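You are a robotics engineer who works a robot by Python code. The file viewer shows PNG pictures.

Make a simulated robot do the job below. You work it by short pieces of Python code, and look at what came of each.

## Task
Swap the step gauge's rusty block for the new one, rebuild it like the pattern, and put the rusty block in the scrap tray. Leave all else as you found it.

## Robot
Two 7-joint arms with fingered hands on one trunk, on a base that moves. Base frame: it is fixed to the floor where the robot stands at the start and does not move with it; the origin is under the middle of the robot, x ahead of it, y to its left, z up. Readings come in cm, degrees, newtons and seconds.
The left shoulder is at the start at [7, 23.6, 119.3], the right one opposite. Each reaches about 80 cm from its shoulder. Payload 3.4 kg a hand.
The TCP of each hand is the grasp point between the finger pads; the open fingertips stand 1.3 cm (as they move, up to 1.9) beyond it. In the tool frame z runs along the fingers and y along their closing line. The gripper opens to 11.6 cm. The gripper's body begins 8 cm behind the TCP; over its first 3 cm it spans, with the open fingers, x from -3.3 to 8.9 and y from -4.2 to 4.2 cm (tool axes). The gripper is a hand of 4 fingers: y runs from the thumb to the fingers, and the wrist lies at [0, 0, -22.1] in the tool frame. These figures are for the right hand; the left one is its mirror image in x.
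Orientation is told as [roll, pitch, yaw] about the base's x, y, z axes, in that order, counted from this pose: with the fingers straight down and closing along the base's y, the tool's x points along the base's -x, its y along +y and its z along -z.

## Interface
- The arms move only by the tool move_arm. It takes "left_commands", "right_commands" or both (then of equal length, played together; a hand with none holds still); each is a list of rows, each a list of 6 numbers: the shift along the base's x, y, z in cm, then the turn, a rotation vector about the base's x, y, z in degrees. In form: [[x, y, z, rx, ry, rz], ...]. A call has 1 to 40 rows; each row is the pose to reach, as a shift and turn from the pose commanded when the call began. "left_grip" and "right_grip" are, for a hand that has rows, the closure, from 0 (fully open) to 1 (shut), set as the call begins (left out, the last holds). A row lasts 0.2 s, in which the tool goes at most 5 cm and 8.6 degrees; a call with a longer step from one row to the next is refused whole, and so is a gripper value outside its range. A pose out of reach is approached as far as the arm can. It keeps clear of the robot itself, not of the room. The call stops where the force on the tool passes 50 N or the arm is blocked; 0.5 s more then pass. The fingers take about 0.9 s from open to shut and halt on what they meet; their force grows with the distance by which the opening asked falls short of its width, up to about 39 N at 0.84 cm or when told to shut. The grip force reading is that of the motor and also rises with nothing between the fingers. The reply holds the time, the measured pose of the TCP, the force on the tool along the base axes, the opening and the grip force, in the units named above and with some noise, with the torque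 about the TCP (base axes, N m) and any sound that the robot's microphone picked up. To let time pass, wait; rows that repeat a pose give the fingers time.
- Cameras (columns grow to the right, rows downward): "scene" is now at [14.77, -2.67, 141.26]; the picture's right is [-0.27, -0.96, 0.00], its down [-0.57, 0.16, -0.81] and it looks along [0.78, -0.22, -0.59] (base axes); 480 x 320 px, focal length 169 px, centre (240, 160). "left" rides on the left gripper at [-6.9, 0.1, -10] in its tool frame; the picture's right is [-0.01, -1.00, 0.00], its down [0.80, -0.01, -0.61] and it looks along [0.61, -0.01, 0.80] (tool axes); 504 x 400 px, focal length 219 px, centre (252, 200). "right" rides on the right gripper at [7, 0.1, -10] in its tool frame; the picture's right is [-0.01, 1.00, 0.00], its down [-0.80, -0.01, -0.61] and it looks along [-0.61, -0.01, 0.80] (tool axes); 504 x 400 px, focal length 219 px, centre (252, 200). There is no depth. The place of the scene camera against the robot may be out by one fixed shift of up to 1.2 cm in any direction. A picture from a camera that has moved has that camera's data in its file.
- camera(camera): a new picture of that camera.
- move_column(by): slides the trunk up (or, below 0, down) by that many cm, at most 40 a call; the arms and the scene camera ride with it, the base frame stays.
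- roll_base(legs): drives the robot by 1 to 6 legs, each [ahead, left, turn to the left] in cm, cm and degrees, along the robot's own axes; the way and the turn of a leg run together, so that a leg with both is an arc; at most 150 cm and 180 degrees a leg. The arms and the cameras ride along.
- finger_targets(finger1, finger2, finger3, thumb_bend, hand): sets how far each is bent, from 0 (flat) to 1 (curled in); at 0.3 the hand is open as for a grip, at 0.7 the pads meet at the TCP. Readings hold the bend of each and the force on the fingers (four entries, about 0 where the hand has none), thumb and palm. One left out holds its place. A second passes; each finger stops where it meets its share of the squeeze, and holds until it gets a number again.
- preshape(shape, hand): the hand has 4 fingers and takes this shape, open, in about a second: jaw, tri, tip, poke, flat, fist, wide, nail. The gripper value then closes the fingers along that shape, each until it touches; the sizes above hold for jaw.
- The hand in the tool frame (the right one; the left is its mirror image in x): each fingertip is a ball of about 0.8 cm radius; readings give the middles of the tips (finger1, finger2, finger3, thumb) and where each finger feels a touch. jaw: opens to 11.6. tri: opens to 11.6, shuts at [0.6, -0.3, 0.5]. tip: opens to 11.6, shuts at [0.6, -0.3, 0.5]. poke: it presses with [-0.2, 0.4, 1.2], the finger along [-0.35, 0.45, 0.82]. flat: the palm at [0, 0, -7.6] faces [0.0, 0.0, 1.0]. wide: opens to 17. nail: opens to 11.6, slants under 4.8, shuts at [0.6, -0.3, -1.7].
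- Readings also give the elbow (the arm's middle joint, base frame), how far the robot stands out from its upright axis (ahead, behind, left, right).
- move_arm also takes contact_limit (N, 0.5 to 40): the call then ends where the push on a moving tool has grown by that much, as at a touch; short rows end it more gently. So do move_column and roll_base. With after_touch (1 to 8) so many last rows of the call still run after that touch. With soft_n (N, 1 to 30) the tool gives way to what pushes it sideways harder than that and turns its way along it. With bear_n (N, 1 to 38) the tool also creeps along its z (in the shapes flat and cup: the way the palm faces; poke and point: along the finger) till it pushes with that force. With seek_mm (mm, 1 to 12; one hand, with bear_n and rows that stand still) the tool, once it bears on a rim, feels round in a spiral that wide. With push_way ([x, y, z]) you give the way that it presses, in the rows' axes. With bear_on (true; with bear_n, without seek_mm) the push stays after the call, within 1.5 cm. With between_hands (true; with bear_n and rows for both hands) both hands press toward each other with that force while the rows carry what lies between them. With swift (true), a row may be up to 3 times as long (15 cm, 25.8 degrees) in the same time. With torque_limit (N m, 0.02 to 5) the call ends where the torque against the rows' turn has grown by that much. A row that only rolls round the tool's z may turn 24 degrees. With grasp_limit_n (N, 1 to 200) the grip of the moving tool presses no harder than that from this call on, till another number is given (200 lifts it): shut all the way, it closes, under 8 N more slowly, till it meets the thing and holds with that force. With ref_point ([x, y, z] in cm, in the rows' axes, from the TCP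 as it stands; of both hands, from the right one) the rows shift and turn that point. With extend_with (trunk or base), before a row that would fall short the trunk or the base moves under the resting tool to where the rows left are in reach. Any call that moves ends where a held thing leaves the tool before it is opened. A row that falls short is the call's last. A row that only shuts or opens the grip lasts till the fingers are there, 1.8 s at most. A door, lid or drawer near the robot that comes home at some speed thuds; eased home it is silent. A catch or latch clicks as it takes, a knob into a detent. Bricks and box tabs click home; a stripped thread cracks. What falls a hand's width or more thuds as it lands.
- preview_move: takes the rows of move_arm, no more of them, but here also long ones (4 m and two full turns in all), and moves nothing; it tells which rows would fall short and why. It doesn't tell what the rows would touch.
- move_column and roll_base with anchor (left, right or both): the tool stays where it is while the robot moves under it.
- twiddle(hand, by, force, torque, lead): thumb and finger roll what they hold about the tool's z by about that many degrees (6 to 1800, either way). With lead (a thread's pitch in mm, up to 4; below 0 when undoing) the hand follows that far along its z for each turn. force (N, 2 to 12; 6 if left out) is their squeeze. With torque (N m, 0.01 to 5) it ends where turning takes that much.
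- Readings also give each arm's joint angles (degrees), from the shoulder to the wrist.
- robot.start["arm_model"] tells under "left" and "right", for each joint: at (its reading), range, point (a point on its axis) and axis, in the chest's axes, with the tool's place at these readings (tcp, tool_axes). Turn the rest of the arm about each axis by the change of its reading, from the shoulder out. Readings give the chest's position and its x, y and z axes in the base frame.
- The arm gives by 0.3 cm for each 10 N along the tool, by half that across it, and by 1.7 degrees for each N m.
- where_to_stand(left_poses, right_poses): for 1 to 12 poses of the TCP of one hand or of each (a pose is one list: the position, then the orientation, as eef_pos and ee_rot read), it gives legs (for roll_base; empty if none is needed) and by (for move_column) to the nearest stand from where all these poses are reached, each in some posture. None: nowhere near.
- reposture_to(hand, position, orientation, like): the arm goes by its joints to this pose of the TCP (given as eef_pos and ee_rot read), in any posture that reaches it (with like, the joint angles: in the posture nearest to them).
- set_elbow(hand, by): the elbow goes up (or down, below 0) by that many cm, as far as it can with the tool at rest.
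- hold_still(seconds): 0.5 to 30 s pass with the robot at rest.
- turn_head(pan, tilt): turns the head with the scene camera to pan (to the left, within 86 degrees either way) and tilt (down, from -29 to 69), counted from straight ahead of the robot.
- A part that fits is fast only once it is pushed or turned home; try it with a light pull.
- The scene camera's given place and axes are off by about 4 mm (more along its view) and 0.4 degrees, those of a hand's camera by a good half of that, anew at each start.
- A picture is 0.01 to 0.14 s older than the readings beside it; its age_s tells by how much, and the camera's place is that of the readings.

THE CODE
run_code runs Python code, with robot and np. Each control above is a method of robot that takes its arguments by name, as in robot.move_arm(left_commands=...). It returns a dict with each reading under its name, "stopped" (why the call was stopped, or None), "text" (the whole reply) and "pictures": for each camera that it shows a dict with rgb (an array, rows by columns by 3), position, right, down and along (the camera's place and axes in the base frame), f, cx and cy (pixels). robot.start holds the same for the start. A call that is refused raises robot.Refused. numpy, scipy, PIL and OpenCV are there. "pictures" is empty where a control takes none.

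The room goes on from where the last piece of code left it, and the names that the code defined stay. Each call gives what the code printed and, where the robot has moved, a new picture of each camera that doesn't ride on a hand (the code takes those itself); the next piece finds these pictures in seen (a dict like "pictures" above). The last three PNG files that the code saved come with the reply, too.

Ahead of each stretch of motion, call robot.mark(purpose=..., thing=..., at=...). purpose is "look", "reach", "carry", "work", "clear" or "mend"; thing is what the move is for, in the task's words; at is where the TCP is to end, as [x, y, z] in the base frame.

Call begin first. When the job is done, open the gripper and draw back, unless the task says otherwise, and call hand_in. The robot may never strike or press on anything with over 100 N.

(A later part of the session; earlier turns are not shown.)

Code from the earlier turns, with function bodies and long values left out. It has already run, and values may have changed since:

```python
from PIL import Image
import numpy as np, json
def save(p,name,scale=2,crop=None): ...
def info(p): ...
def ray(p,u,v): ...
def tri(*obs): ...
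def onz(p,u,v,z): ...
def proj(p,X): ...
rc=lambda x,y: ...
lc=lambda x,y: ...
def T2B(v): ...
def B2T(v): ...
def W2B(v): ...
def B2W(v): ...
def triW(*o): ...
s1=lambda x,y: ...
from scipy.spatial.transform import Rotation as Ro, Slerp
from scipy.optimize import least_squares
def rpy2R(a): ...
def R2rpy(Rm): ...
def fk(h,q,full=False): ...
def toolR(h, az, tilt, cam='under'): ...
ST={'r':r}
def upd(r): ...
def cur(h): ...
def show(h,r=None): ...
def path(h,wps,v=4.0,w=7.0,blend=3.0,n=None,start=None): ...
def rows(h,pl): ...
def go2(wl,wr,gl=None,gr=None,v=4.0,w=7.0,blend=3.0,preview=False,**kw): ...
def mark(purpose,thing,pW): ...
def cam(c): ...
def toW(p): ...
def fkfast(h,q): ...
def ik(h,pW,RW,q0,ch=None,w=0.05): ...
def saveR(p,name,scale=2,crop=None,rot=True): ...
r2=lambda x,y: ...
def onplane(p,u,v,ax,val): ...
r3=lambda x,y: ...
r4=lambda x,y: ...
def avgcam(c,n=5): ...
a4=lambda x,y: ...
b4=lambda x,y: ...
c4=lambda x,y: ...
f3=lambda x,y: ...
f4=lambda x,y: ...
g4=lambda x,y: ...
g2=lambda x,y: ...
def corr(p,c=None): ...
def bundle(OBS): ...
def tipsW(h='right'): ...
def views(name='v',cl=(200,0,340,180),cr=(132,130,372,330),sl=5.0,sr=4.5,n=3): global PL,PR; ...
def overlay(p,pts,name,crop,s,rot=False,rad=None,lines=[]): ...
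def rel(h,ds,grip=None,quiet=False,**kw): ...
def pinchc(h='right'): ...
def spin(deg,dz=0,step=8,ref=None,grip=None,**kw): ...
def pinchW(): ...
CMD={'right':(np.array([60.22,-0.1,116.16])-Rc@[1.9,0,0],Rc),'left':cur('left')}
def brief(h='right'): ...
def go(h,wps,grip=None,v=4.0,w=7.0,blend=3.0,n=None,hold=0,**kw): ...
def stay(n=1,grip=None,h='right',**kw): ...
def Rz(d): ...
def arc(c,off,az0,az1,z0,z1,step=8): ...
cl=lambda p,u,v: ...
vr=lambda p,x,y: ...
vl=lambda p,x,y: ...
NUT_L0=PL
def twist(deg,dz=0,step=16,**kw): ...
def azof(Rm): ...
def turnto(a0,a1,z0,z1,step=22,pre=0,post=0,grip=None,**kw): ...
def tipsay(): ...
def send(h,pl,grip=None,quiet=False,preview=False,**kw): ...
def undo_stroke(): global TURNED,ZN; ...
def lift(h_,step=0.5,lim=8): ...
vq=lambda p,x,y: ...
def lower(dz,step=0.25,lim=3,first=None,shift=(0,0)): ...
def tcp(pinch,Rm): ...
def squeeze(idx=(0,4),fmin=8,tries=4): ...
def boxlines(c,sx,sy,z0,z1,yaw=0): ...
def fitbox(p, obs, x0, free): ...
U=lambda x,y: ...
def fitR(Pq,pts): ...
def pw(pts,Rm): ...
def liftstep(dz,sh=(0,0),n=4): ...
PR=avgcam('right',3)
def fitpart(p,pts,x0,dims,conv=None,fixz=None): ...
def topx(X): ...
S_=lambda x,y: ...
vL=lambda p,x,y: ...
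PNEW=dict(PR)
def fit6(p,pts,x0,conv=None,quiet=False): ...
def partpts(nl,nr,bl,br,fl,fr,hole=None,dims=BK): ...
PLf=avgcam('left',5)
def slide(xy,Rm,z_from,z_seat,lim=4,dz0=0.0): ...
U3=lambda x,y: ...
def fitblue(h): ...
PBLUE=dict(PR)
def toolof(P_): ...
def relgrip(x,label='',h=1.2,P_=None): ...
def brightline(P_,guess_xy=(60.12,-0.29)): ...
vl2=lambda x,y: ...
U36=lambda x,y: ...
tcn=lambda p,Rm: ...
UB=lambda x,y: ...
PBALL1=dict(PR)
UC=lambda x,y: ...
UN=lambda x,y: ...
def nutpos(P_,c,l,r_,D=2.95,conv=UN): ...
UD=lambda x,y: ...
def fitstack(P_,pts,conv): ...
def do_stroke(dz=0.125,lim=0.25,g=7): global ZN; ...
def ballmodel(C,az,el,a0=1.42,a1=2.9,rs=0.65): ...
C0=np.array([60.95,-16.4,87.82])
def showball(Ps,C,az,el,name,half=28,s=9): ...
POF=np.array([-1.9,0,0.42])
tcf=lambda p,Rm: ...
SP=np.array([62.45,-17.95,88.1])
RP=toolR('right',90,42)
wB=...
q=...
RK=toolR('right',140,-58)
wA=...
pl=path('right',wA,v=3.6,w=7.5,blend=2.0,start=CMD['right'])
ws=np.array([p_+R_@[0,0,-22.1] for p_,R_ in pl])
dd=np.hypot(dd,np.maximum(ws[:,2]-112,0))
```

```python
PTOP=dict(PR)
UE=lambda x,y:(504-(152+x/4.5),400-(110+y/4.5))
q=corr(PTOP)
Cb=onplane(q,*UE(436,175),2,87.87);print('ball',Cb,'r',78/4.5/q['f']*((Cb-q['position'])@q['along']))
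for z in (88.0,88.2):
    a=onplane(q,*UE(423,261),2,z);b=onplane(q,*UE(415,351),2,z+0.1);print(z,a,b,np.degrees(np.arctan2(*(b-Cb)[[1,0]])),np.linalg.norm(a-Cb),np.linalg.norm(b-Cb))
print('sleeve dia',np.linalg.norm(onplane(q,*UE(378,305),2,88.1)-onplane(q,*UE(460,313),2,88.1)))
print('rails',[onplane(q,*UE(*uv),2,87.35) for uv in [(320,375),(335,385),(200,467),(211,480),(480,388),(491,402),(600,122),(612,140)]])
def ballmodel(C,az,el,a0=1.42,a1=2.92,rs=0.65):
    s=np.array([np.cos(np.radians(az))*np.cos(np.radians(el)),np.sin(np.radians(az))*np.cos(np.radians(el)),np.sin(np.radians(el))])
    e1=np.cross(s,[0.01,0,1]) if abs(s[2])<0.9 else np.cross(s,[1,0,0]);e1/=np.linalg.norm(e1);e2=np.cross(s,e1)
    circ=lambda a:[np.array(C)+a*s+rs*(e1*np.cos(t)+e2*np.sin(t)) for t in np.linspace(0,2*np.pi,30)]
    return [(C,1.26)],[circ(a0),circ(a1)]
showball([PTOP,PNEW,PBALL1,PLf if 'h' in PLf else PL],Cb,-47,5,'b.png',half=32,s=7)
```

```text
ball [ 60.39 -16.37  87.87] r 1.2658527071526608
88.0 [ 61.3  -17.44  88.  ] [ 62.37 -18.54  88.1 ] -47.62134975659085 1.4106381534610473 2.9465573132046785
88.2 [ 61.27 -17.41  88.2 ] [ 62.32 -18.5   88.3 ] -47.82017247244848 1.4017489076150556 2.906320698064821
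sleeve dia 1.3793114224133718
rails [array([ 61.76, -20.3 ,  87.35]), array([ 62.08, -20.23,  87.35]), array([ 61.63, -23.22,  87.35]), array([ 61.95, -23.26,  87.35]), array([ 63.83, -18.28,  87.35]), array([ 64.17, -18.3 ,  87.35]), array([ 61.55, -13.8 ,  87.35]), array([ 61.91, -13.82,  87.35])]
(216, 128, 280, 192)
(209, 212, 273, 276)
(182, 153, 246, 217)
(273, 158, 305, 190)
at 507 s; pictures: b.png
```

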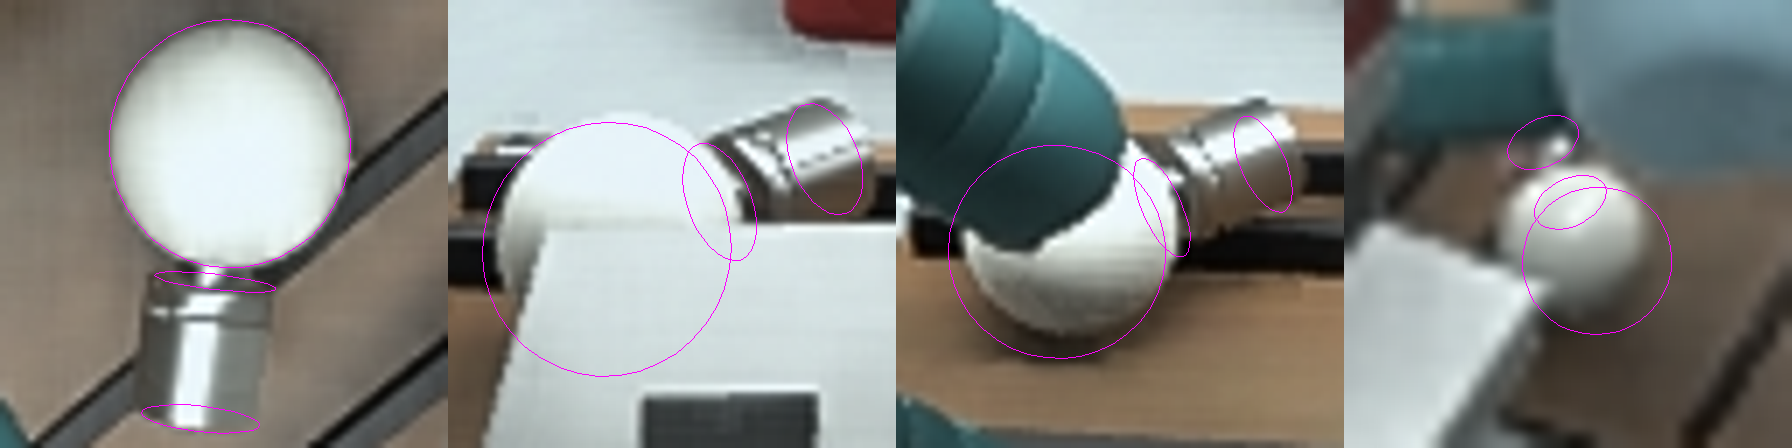

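```python
s0=np.array([np.cos(np.radians(-48.5))*np.cos(np.radians(5)),np.sin(np.radians(-48.5))*np.cos(np.radians(5)),np.sin(np.radians(5))])
tgt=Cb+2.1*s0+[0,0,0.02]
p,Rm=toolof(PTOP);now=p+Rm@POF;dv=tgt-now;print(tgt,now,dv)
pc=CMD['right'][0]+RK@POF
RK1=toolR('right',135,-58)
pl=[]
for k,kz in ((0.4,0.15),(0.8,0.35),(1,0.55),(1,0.72),(1,0.85),(1,0.94),(1,1.0)):
    Rm_=toolR('right',140-5*k,-58);pl.append((tcf(pc+dv*[k,k,kz],Rm_),Rm_))
print('wrist',pl[-1][0]+RK1@[0,0,-22.1])
r=send('right',pl,grip=0.80,contact_limit=2.5)
views('v',cl=(235,30,335,200),sl=5.3,cr=(182,110,322,250),sr=6.5);tipsay();print(tipsW())
```

```text
[ 61.77620702 -17.93682201  88.07302706] [ 62.28781128 -17.8697021   91.07719643] [-0.51160426 -0.06711991 -3.00416937]
wrist [ 49.145988    -5.22471217 101.64090384]
t 508.7 p [ 62.36 -18.58  89.87] err [-0.03 -0.1  -0.06] [0.1 0.  0.2] F [ 0.9 -0.2 -0.1] T [-0.04  0.03  0.02] w 2.25 ff [0.0, 0.0, 0.0, 0.0, 0.0, 0.1] q [96, 14, -132, 98, -132, 92, 52]
   tips [[1.93, 1.9, 0.45], [-1.88, 1.89, 0.48], [-1.92, -1.86, 0.36], [1.89, -1.9, 0.43]] touch None
[[ 62.02 -20.92  91.26]
 [ 60.61 -19.5   88.02]
 [ 63.17 -16.75  88.05]
 [ 64.67 -18.19  91.24]]
at 509 s; pictures: scene, v.png
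```

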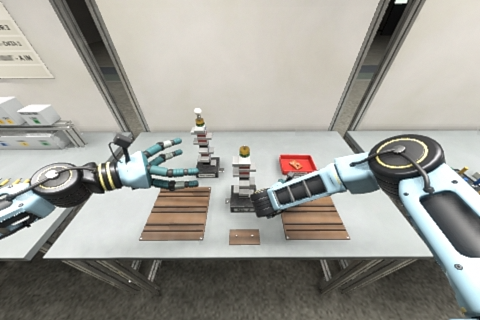

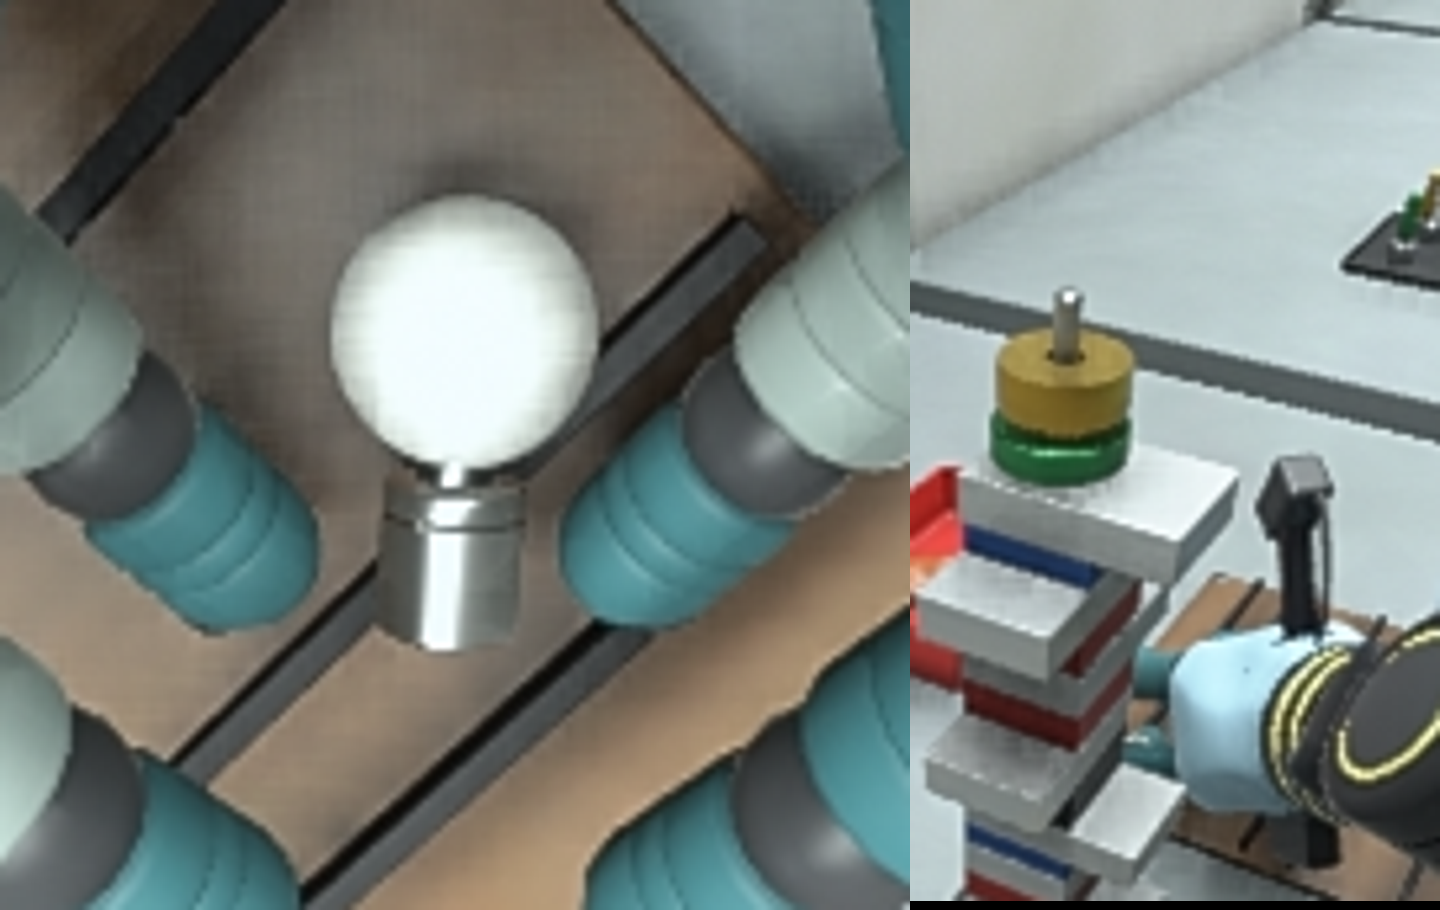

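```python
UF=lambda x,y:(504-(182+x/6.5),400-(110+y/6.5))
def circfit(P_,c0,r0):
    a=P_['rgb'].min(2);from scipy.ndimage import map_coordinates as mc
    q=corr(P_);rays=[]
    for t in np.radians(np.arange(0,360,8)):
        rr=np.arange(r0-4,r0+4,0.1);v=mc(a,[c0[1]-0.5+rr*np.sin(t),c0[0]-0.5+rr*np.cos(t)],order=1)
        g=np.gradient(np.convolve(v,np.ones(5)/5,'same'))[5:-5];k=np.argmin(g)+5
        rays.append(ray(q,c0[0]+rr[k]*np.cos(t),c0[1]+rr[k]*np.sin(t))[1])
    rays=np.array(rays);d0=ray(q,*c0)[1]
    f=lambda x:np.arccos(rays@(x[:3]/np.linalg.norm(x[:3])))-x[3]
    s=least_squares(lambda x:np.r_[f(x)*219,np.linalg.norm(x[:3])-1],np.r_[d0,r0/219],loss='soft_l1',f_scale=0.2)
    return q['position'],s.x[:3]/np.linalg.norm(s.x[:3]),s.x[3],np.median(np.abs(s.fun))
o1,d1,a1,e1=circfit(PTOP,UE(436,175),17.5);o2,d2,a2,e2=circfit(PR,UF(465,332),20.8)
print(o1,a1,e1,o2,a2,e2)
for r_ in (1.2,1.25,1.3): print(r_,o1+d1*r_/np.sin(a1),o2+d2*r_/np.sin(a2))
p,Rm=toolof(PR);print('pinch',p+Rm@POF)
print('rail end',tri((corr(PTOP),*UE(606,131)),(corr(PR),*UF(751,229))),onplane(corr(PTOP),*UE(606,131),2,87.35),onplane(corr(PR),*UF(751,229),2,87.35))
# rail spacing as seen on z=87.35
def spacing(P_,conv,A,B):
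    a=[onplane(corr(P_),*conv(*uv),2,87.35) for uv in A];b=[onplane(corr(P_),*conv(*uv),2,87.35) for uv in B];print(a,b)
spacing(PR,UF,[(760,243),(213,780)],[(650,634),(335,900)])
spacing(PTOP,UE,[(612,140),(211,480)],[(685,238),(270,580)])
```

```text
[ 58.81990053 -14.98644793 104.14680694] 0.07495272481184659 0.12535236141819295 [ 58.67004083 -15.02479197 101.08654558] 0.09175064904533194 0.1063831939956223
1.2 [ 60.38540328 -16.35328916  88.25704535] [ 60.51666449 -16.56059791  88.21135975]
1.25 [ 60.45063256 -16.41024087  87.59497195] [ 60.59360714 -16.62458982  87.67489367]
1.3 [ 60.51586185 -16.46719259  86.93289855] [ 60.67054979 -16.68858174  87.1384276 ]
pinch [ 61.8805088  -18.20259696  88.01961527]
rail end (array([ 61.33, -14.09,  89.63]), array([0.12, 0.12])) [ 61.73 -13.81  87.35] [ 61.86 -14.06  87.35]
[array([ 62.02, -14.08,  87.35]), array([ 62.11, -22.01,  87.35])] [array([ 64.24, -17.53,  87.35]), array([ 64.09, -22.2 ,  87.35])]
[array([ 61.91, -13.82,  87.35]), array([ 61.95, -23.26,  87.35])] [array([ 64.03, -13.86,  87.35]), array([ 64.2 , -23.92,  87.35])]
at 509 s; pictures: none, as the robot has not moved
```

```python
p0=CMD['right'][0]+[0.06,0.06,0.0]
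send('right',[(p0,RK1)]*5,grip=1,grasp_limit_n=6,quiet=True)
print(squeeze(idx=(1,2),fmin=4));brief()
views('v',cl=(235,30,335,200),sl=5.3,cr=(182,110,322,250),sr=6.5);tipsay()
```

```text
True
t 510.6 p [ 62.42 -18.51  90.11] err [-0.04 -0.1   0.18] [0.1 0.1 0.1] F [-0.2  0.2  0.1] T [-0.    0.01  0.01] w 0.0 ff [0.0, 5.1, 5.1, 0.0, 0.0, 0.0] q [96, 14, -132, 97, -132, 92, 52]
   tips [[1.92, 0.83, 0.53], [-1.95, 1.26, 0.38], [-1.89, -1.25, 0.46], [1.94, -0.46, 0.39]] touch [None, [-1.92, 0.61, 0.5], [-1.86, -0.74, 0.48], None]
at 511 s; pictures: scene, v.png
```

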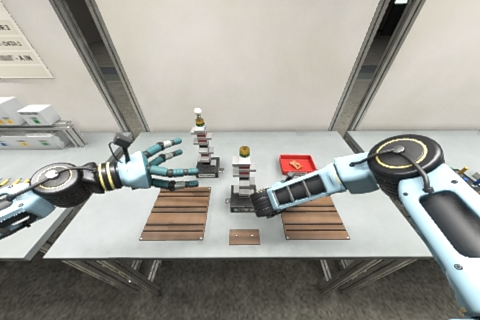

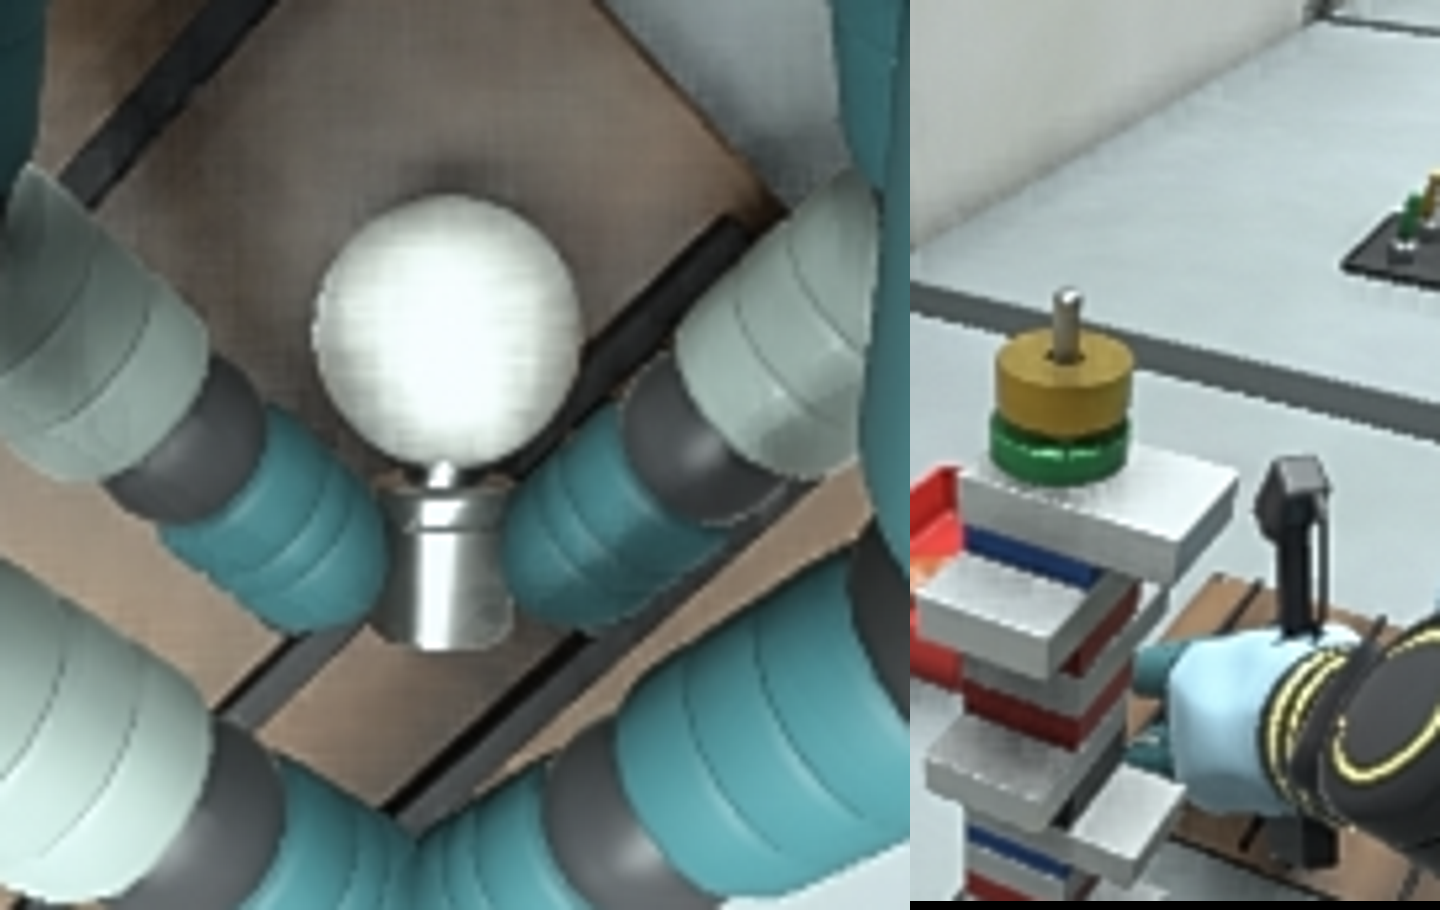

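```python
PHELD0=dict(PR)
mark('carry','ball',tcf((60.1,-0.3,113.5),toolR('right',90,37)))
liftstep(2.0,n=4)
views('v',cl=(235,30,335,200),sl=5.3,cr=(182,110,322,250),sr=6.5);tipsay()
def ballrel(P_,c0,r0,rad=1.235):
    o,d,a,e=circfit(P_,c0,r0);X=o+d*rad/np.sin(a);p,Rm=toolof(P_);return X,Rm.T@(X-p)-POF,e
print(ballrel(PHELD0,UF(447,332),20.7));print(ballrel(PR,UF(447,332),20.7))
```

```text
t 511.9 p [ 62.45 -18.49  91.85] err [-0.01 -0.07 -0.08] [0.1 0.1 0.1] F [-0.3 -0.1 -0.6] T [ 0.01  0.   -0.02] w 0.0 ff [0.1, 4.9, 4.9, 0.0, 0.1, 0.0] q [99, 15, -131, 100, -131, 93, 51]
   tips [[1.92, 0.83, 0.53], [-1.95, 1.26, 0.38], [-1.89, -1.25, 0.46], [1.94, -0.46, 0.39]] touch [None, [-1.86, 0.58, 0.55], [-1.9, -0.7, 0.43], None]
(array([ 60.637702  , -16.47820518,  87.94638688]), array([-1.20487053, -0.04644636, -1.67378526]), np.float64(0.13788863556825257))
(array([ 60.56511555, -16.60432352,  89.45620928]), array([-1.54312952, -0.05795723, -1.36731977]), np.float64(0.12400518075554075))
at 512 s; pictures: scene, v.png
```

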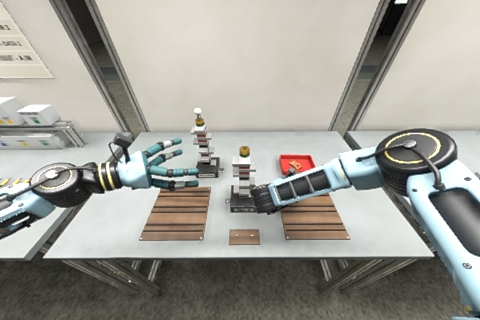

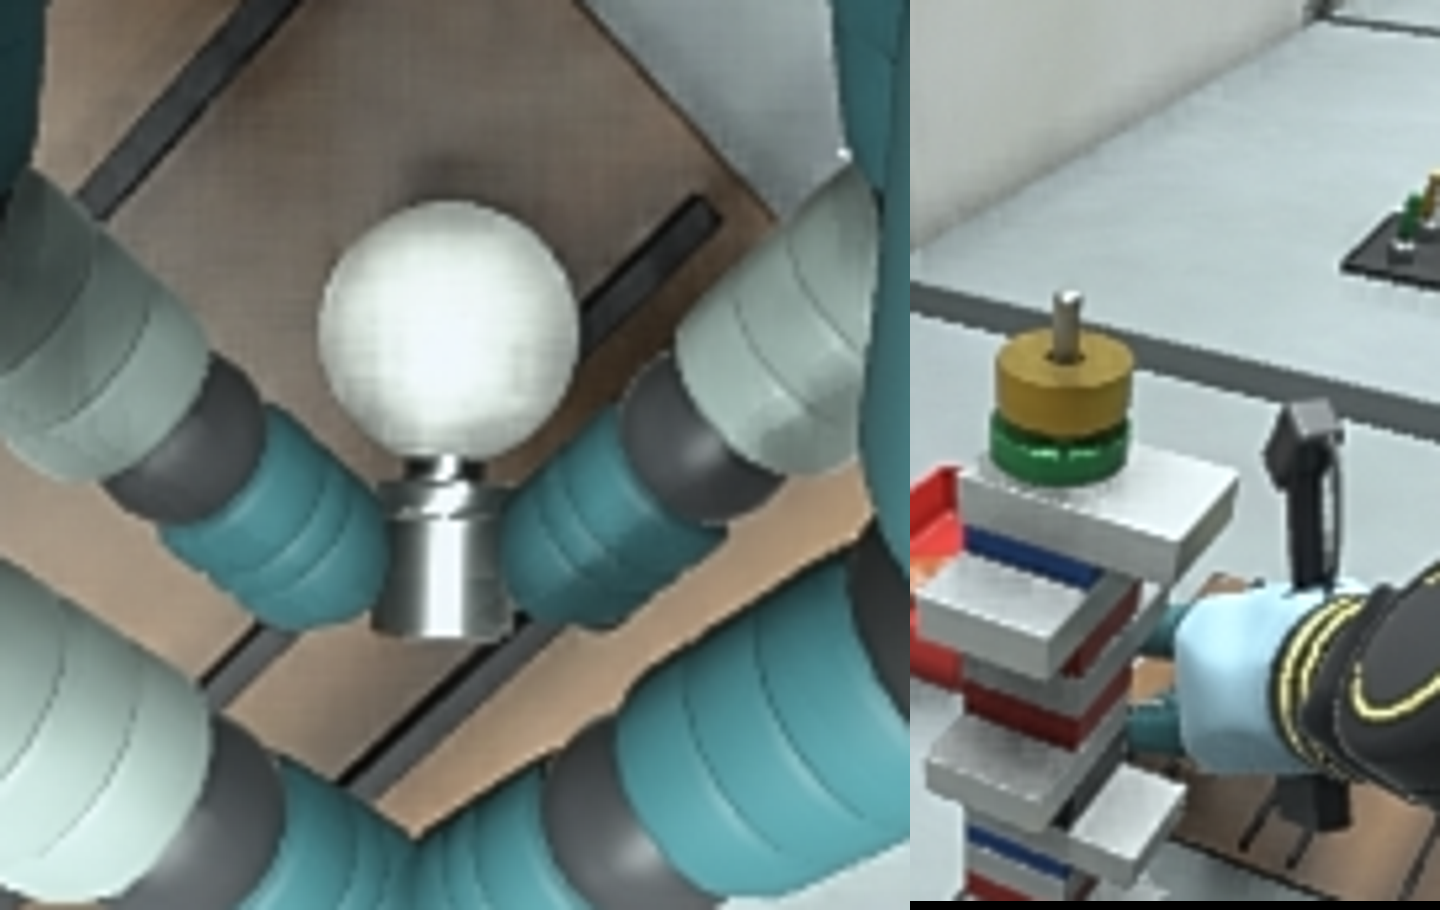

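```python
def inhand(P_=None,c=(447,332),r0=20.4):
    P_=P_ or PR;X,t,e=ballrel(P_,UF(*c),r0);print('ball rel pinch',np.round(t,2),'len %.2f angle %.1f res %.2f'%(np.linalg.norm(t),np.degrees(np.arctan2(-t[0],-t[2])),e));return X,t
for k in range(2):
    rr=robot.camera(camera='right');print(rr['text'][:100],rr['taken'])
    views('v',cl=(235,30,335,200),sl=5.3,cr=(182,110,322,250),sr=6.5);inhand()
```

```text
taken 
ball rel pinch [-1.54 -0.06 -1.37] len 2.06 angle 48.2 res 0.12
taken 
ball rel pinch [-1.54 -0.06 -1.37] len 2.06 angle 48.3 res 0.11
at 512 s; pictures: v.png
```

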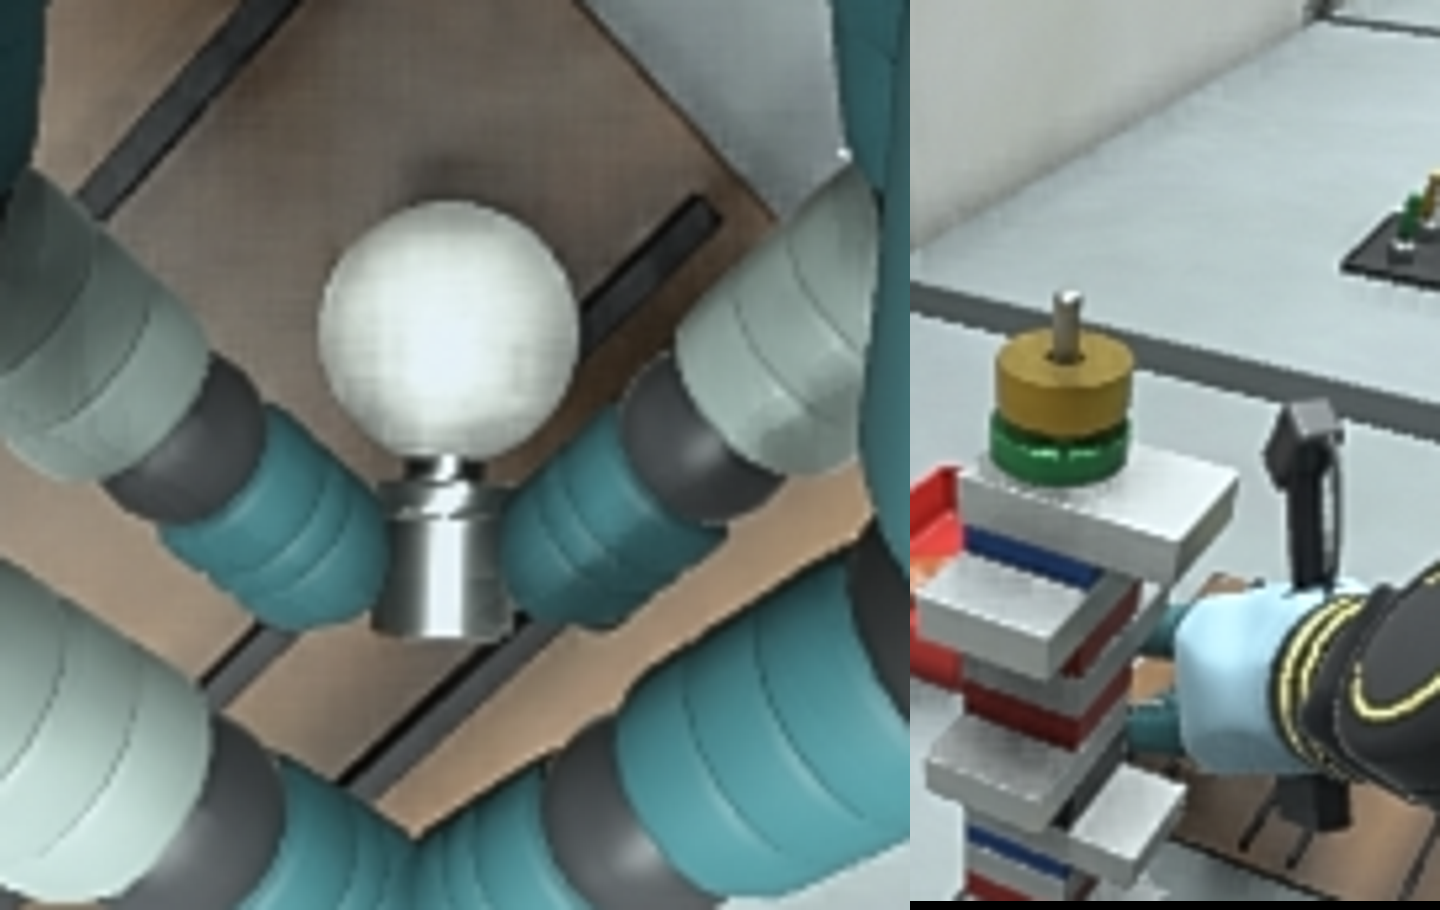

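```python
stay(4,grip=1,grasp_limit_n=10)
views('v',cl=(235,30,335,200),sl=5.3,cr=(182,110,322,250),sr=6.5);inhand();tipsay()
```

```text
t 512.8 p [ 62.47 -18.49  91.85] err [ 0.02 -0.08 -0.08] [0.1 0.1 0.1] F [-0.1 -0.2 -0.4] T [-0.05 -0.03  0.01] w 0.0 ff [0.0, 7.9, 7.6, 0.0, 0.0, 0.0] q [99, 15, -131, 100, -131, 93, 51]
ball rel pinch [-1.68 -0.03 -1.26] len 2.10 angle 53.0 res 0.12
   tips [[1.94, 0.73, 0.37], [-1.95, 1.26, 0.38], [-1.93, -1.23, 0.42], [1.86, -0.27, 0.39]] touch [None, [-1.9, 0.58, 0.49], [-1.92, -0.7, 0.47], None]
at 513 s; pictures: scene, v.png
```

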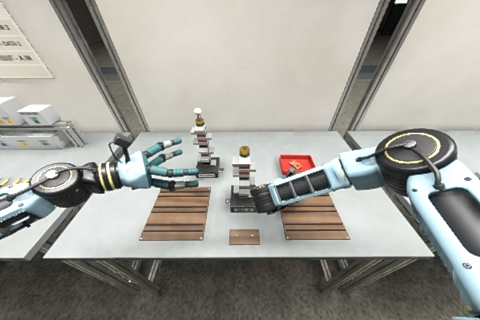

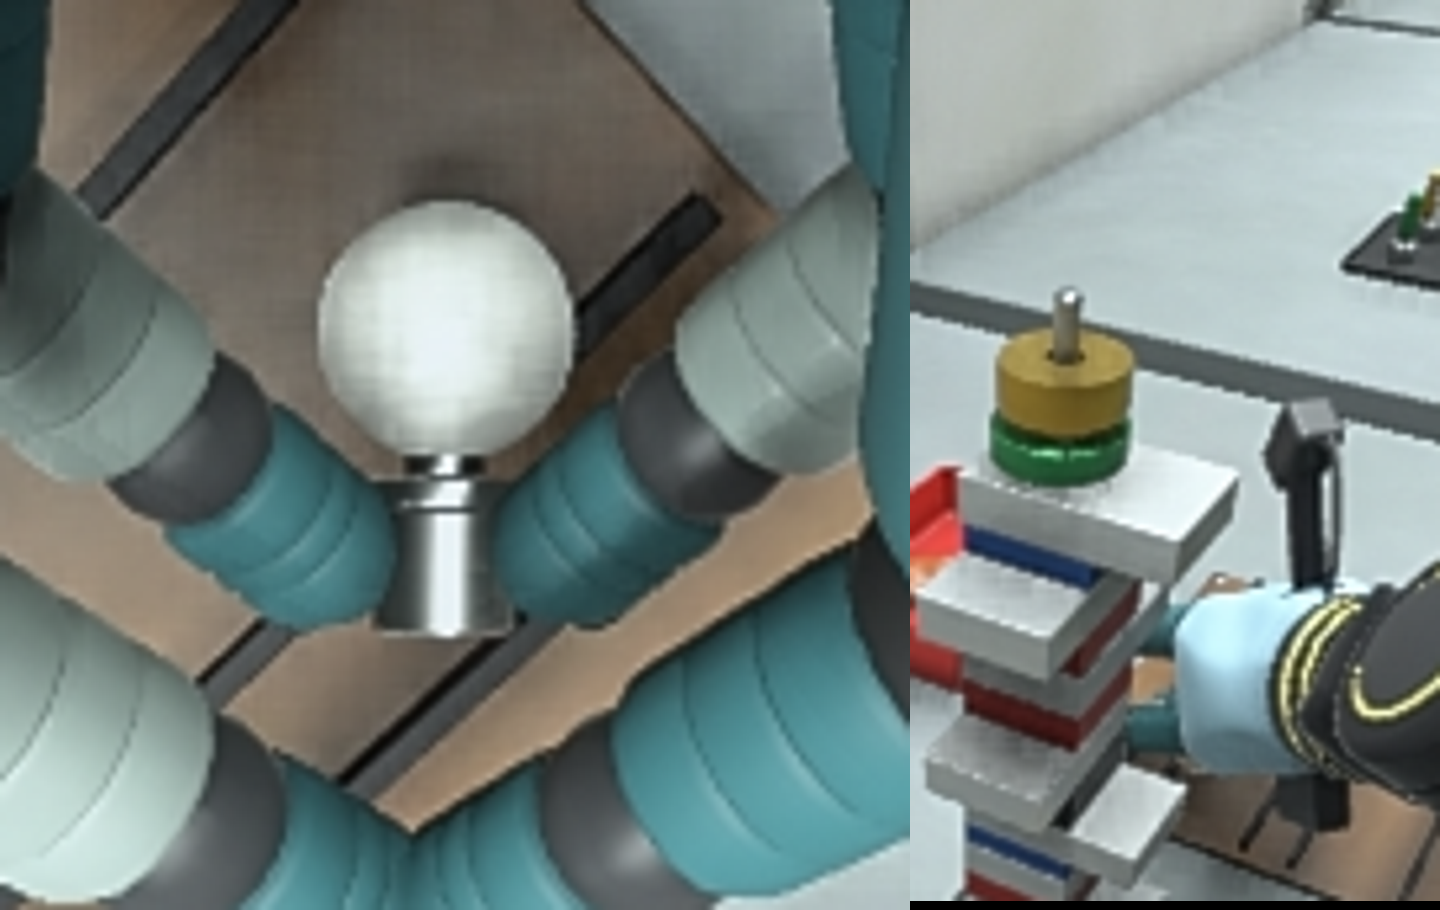

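```python
p0=CMD['right'][0]
mark('mend','ball',p0+[0,0,-2.0])
send('right',[(p0+[0,0,-z],RK1) for z in (0.6,1.1,1.5,1.8,1.97,1.97,1.97)],grip=1,grasp_limit_n=13.5)
views('v',cl=(235,30,335,200),sl=5.3,cr=(182,110,322,250),sr=6.5);inhand();tipsay()
```

```text
t 514.3 p [ 62.46 -18.57  90.1 ] err [ 0.   -0.16  0.14] [0.1 0.  0.2] F [ 0.4 -0.4  1.6] T [-0.    0.04  0.01] w 0.0 ff [0.0, 12.1, 11.7, 0.1, 0.0, 0.1] q [96, 14, -132, 98, -132, 92, 52]
ball rel pinch [-1.31 -0.06 -1.64] len 2.10 angle 38.7 res 0.09
   tips [[1.9, 0.7, 0.35], [-1.91, 1.16, 0.35], [-1.93, -1.23, 0.42], [1.86, -0.27, 0.39]] touch [None, [-1.96, 0.62, 0.51], [-1.99, -0.68, 0.5], None]
at 514 s; pictures: scene, v.png
```

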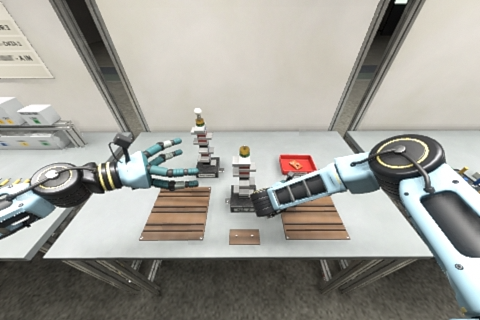

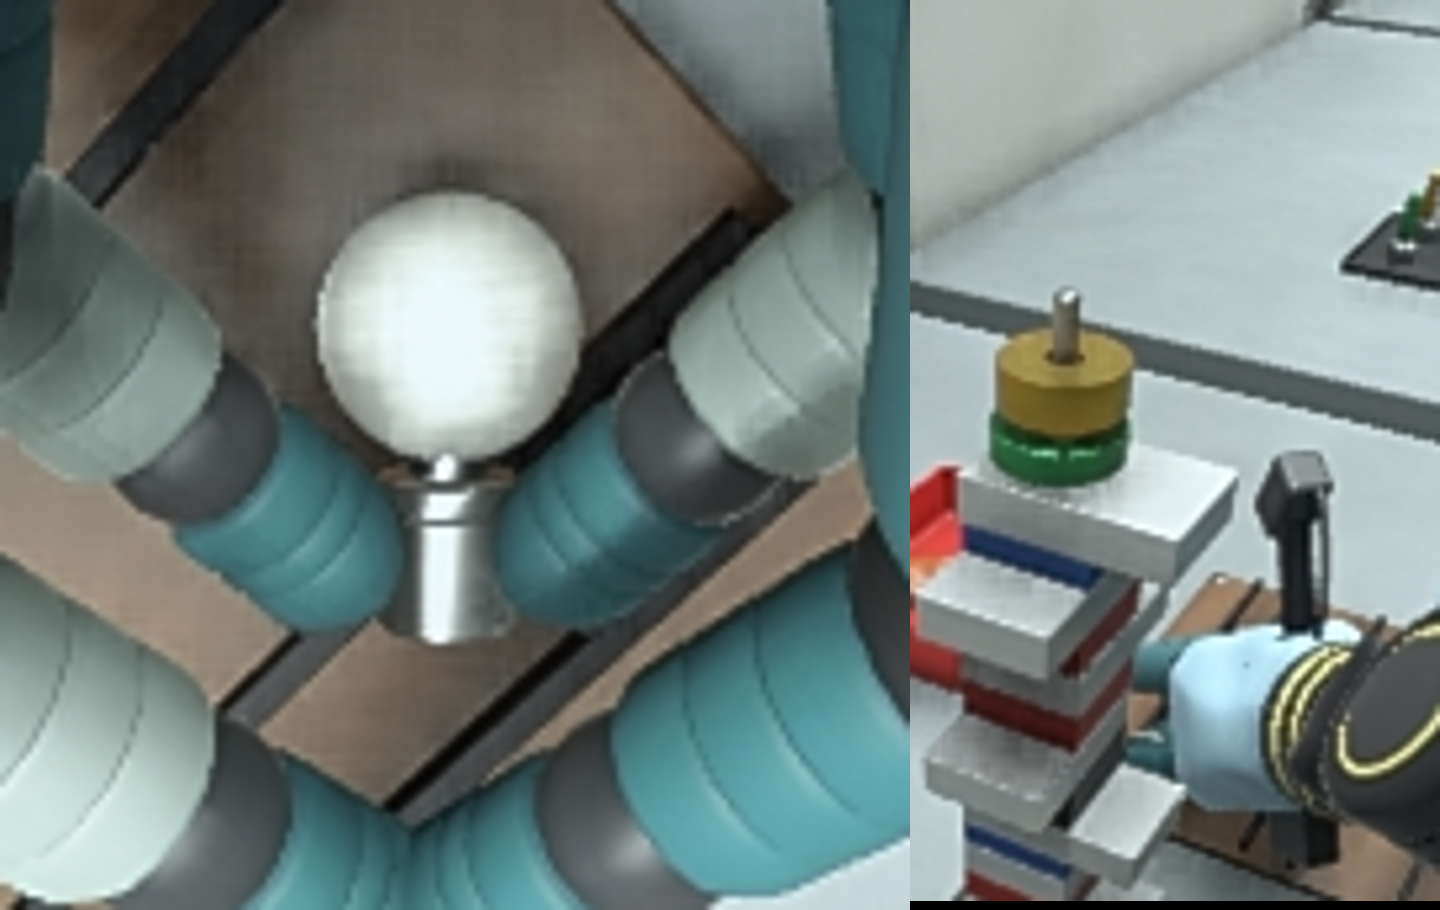

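```python
pc=CMD['right'][0]+RK1@POF
mark('carry','ball',tcf((60.1,-0.3,113.5),toolR('right',90,42)))
tl=[-56,-49,-40.6,-32.2,-23.8,-15.4,-7,1.4,9.8,18.2,26.6,35,41.5,43]
zz=[0.8,1.8,2.8,3.8,4.8,5.8,6.8,7.8,8.8,9.7,10.5,11.2,11.7,12]
sh=[0,0.1,0.35,0.65,0.9,1,1,1,1,0.9,0.7,0.5,0.35,0.3]
pl=[]
for t_,z_,s_ in zip(tl,zz,sh):
    Rm_=toolR('right',135,t_);pl.append((tcf(pc+np.array([-1.5*s_,-2.0*s_,z_]),Rm_),Rm_))
ws=np.array([p_+R_@[0,0,-22.1] for p_,R_ in pl]);dd=np.hypot(np.maximum(56.4-ws[:,0],0),np.maximum(-1.7-ws[:,1],0));print(np.hypot(dd,np.maximum(ws[:,2]-112,0)).round(1))
if send('right',pl,preview=True):
    send('right',pl)
    views('v',cl=(235,70,335,200),sl=7,cr=(182,110,322,250),sr=6.5);inhand();tipsay()
```

```text
[ 7.8  7.8  8.7 10.6 13.1 15.9 18.5 21.  23.3 25.2 26.7 27.9 28.7 28.9]
right hand would fall short: row 14 (row 14: joint 6 at its end (1 is at the shoulder); short by 0.3 cm and 2.0 degrees; no clear posture reaches the last pose from here; it does with the base 10.0 cm ahead and 0.0 to the left; it does with the tool turned by [-6.0, -12.0, -7.0] degrees about the base axes; with extend_with the robot looks for a place from which the rows are in reach)
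at 514 s; pictures: scene
```

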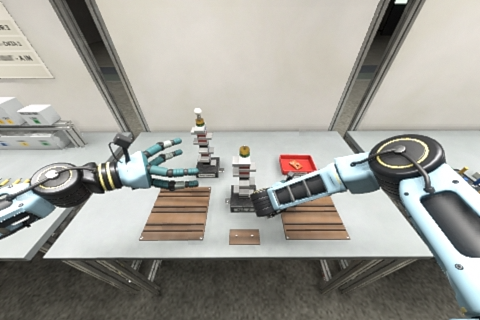

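```python
Ra=toolR('right',135,-15.4);Rb=toolR('right',100,43)
ang=np.degrees(Ro.from_matrix(Rb@Ra.T).magnitude());n2=int(np.ceil((ang-3)/8.4));print(ang,n2)
sl=Slerp([0,1],Ro.from_matrix([Ra,Rb]))
Rs=[toolR('right',135,t_) for t_ in (-56,-49,-40.6,-32.2,-23.8,-15.4)]+[sl(k*(ang-3)/ang/n2).as_matrix() for k in range(1,n2+1)]+[Rb]
N=len(Rs);zz=np.r_[0.8,np.linspace(1.8,12.5,N-2),12.8];sh=np.interp(np.arange(N),[0,1,4,8,N-1],[0,0.1,0.9,1,0.3])
pl=[(tcf(pc+np.array([-1.5*s_,-2.0*s_,z_]),Rm_),Rm_) for Rm_,z_,s_ in zip(Rs,zz,sh)]
if send('right',pl,preview=True):
    send('right',pl)
    views('v',cl=(235,70,335,200),sl=7,cr=(182,110,322,250),sr=6.5);inhand();tipsay()
```

```text
67.28291985616968 8
every row is in reach
t 518.7 p [ 61.85 -20.38  99.9 ] err [ 0.01 -0.18 -0.04] [ 0.1  0.3 -0. ] F [-0.8 -0.3  0. ] T [ 0.02 -0.02 -0.02] w 0.0 ff [0.0, 10.8, 10.8, 0.0, 0.0, 0.0] q [88, 51, -96, 70, -45, 78, 2]
ball rel pinch [-1.43 -0.07 -1.46] len 2.04 angle 44.4 res 0.32
   tips [[1.9, 0.7, 0.35], [-1.86, 1.03, 0.38], [-1.93, -1.23, 0.42], [1.86, -0.27, 0.39]] touch [None, [-2.0, 0.51, 0.51], [-1.99, -0.64, 0.56], None]
at 519 s; pictures: scene, v.png
```

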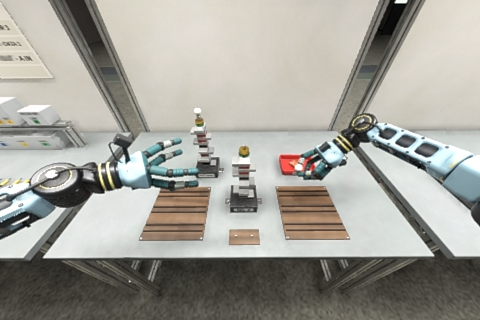

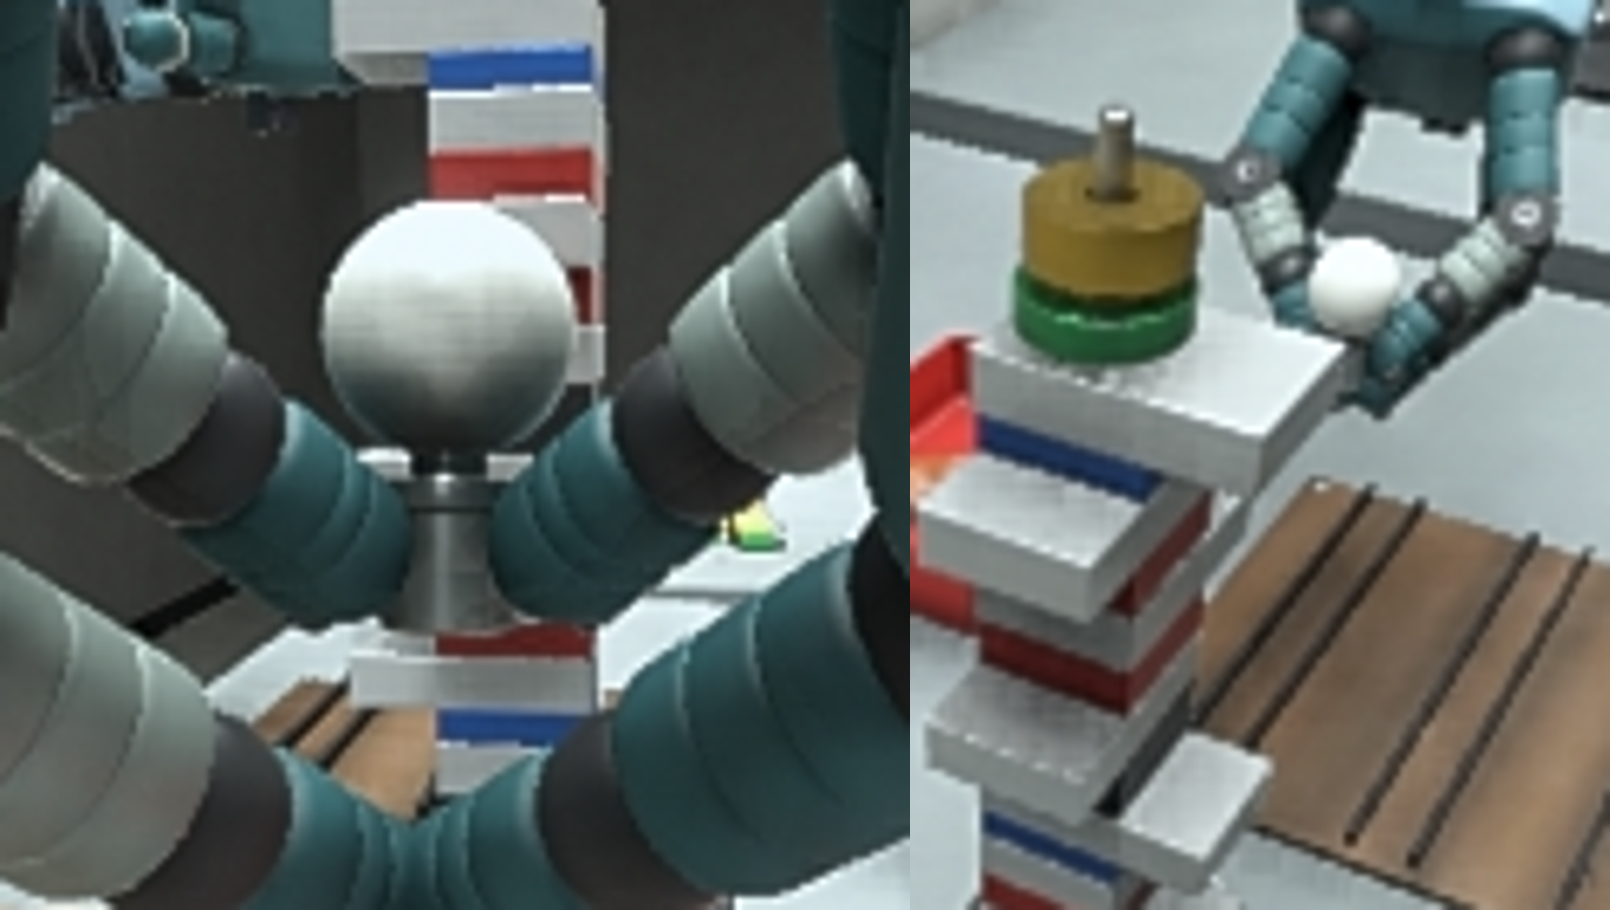

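```python
PU=avgcam('right',10);PU['h']='right'
def crop(P_,box,s):
    a=np.clip(P_['rgb'],0,255)[::-1,::-1];a=(255*(a/255)**0.7).astype(np.uint8)
    im=Image.fromarray(a).crop(box);return im.resize((int(im.width*s),int(im.height*s)),Image.LANCZOS)
box=(222,135,282,215)
a=crop(PHELD0,box,14);b=crop(PU,box,14)
im=Image.new('RGB',(a.width*2,a.height));im.paste(a,(0,0));im.paste(b,(a.width,0));im.save('ab.png')
print(ST['r']['text'][ST['r']['text'].find('right_eef_pos'):][:900])
```

```text
right_eef_pos: [67.05, -24.93, 99.9]
right_ee_rot: [0.4, -43.2, 80.1]
right_force: [-0.9, 0.0, 0.0]
right_wrist_torque: [0.01, -0.02, -0.02]
right_grip_width: 0.0
right_finger_force: 13.7
right_shape: jaw
right_bend: [0.7, 0.69, 0.67, 0.7]
right_finger forces: [0.0, 10.8, 10.8, 0.0, 0.0, 0.0]
right_fingertips: [[1.9, 0.7, 0.35], [-1.86, 1.03, 0.38], [-1.93, -1.23, 0.42], [1.86, -0.27, 0.39]]
right_touch: [-, [-2.0, 0.51, 0.51], [-1.99, -0.64, 0.56], -]
right_joint angles: [88.4, 50.7, -95.7, 70.2, -45.1, 78.4, 2.5]
right_elbow: [34.07, -37.21, 119.75]
right joints allow a turn about the tool's z of: [180.0, -180.0]
trunk travel left (down, up): [-71.0, 23.0]
robot x, y, heading: [23.64, 12.65, -19.3]
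stands out: [60.6, 26.3, 57.6, 49.3]
chest position: [23.8, 12.46, 120.54]
chest axes: [[0.9431, -0.3325, -0.0024], [0.3325, 0.9431, -0.0001], [0.0023, -0.0007, 1.0]]
head pan, tilt: [0.0, 4
at 519 s; pictures: ab.png
```

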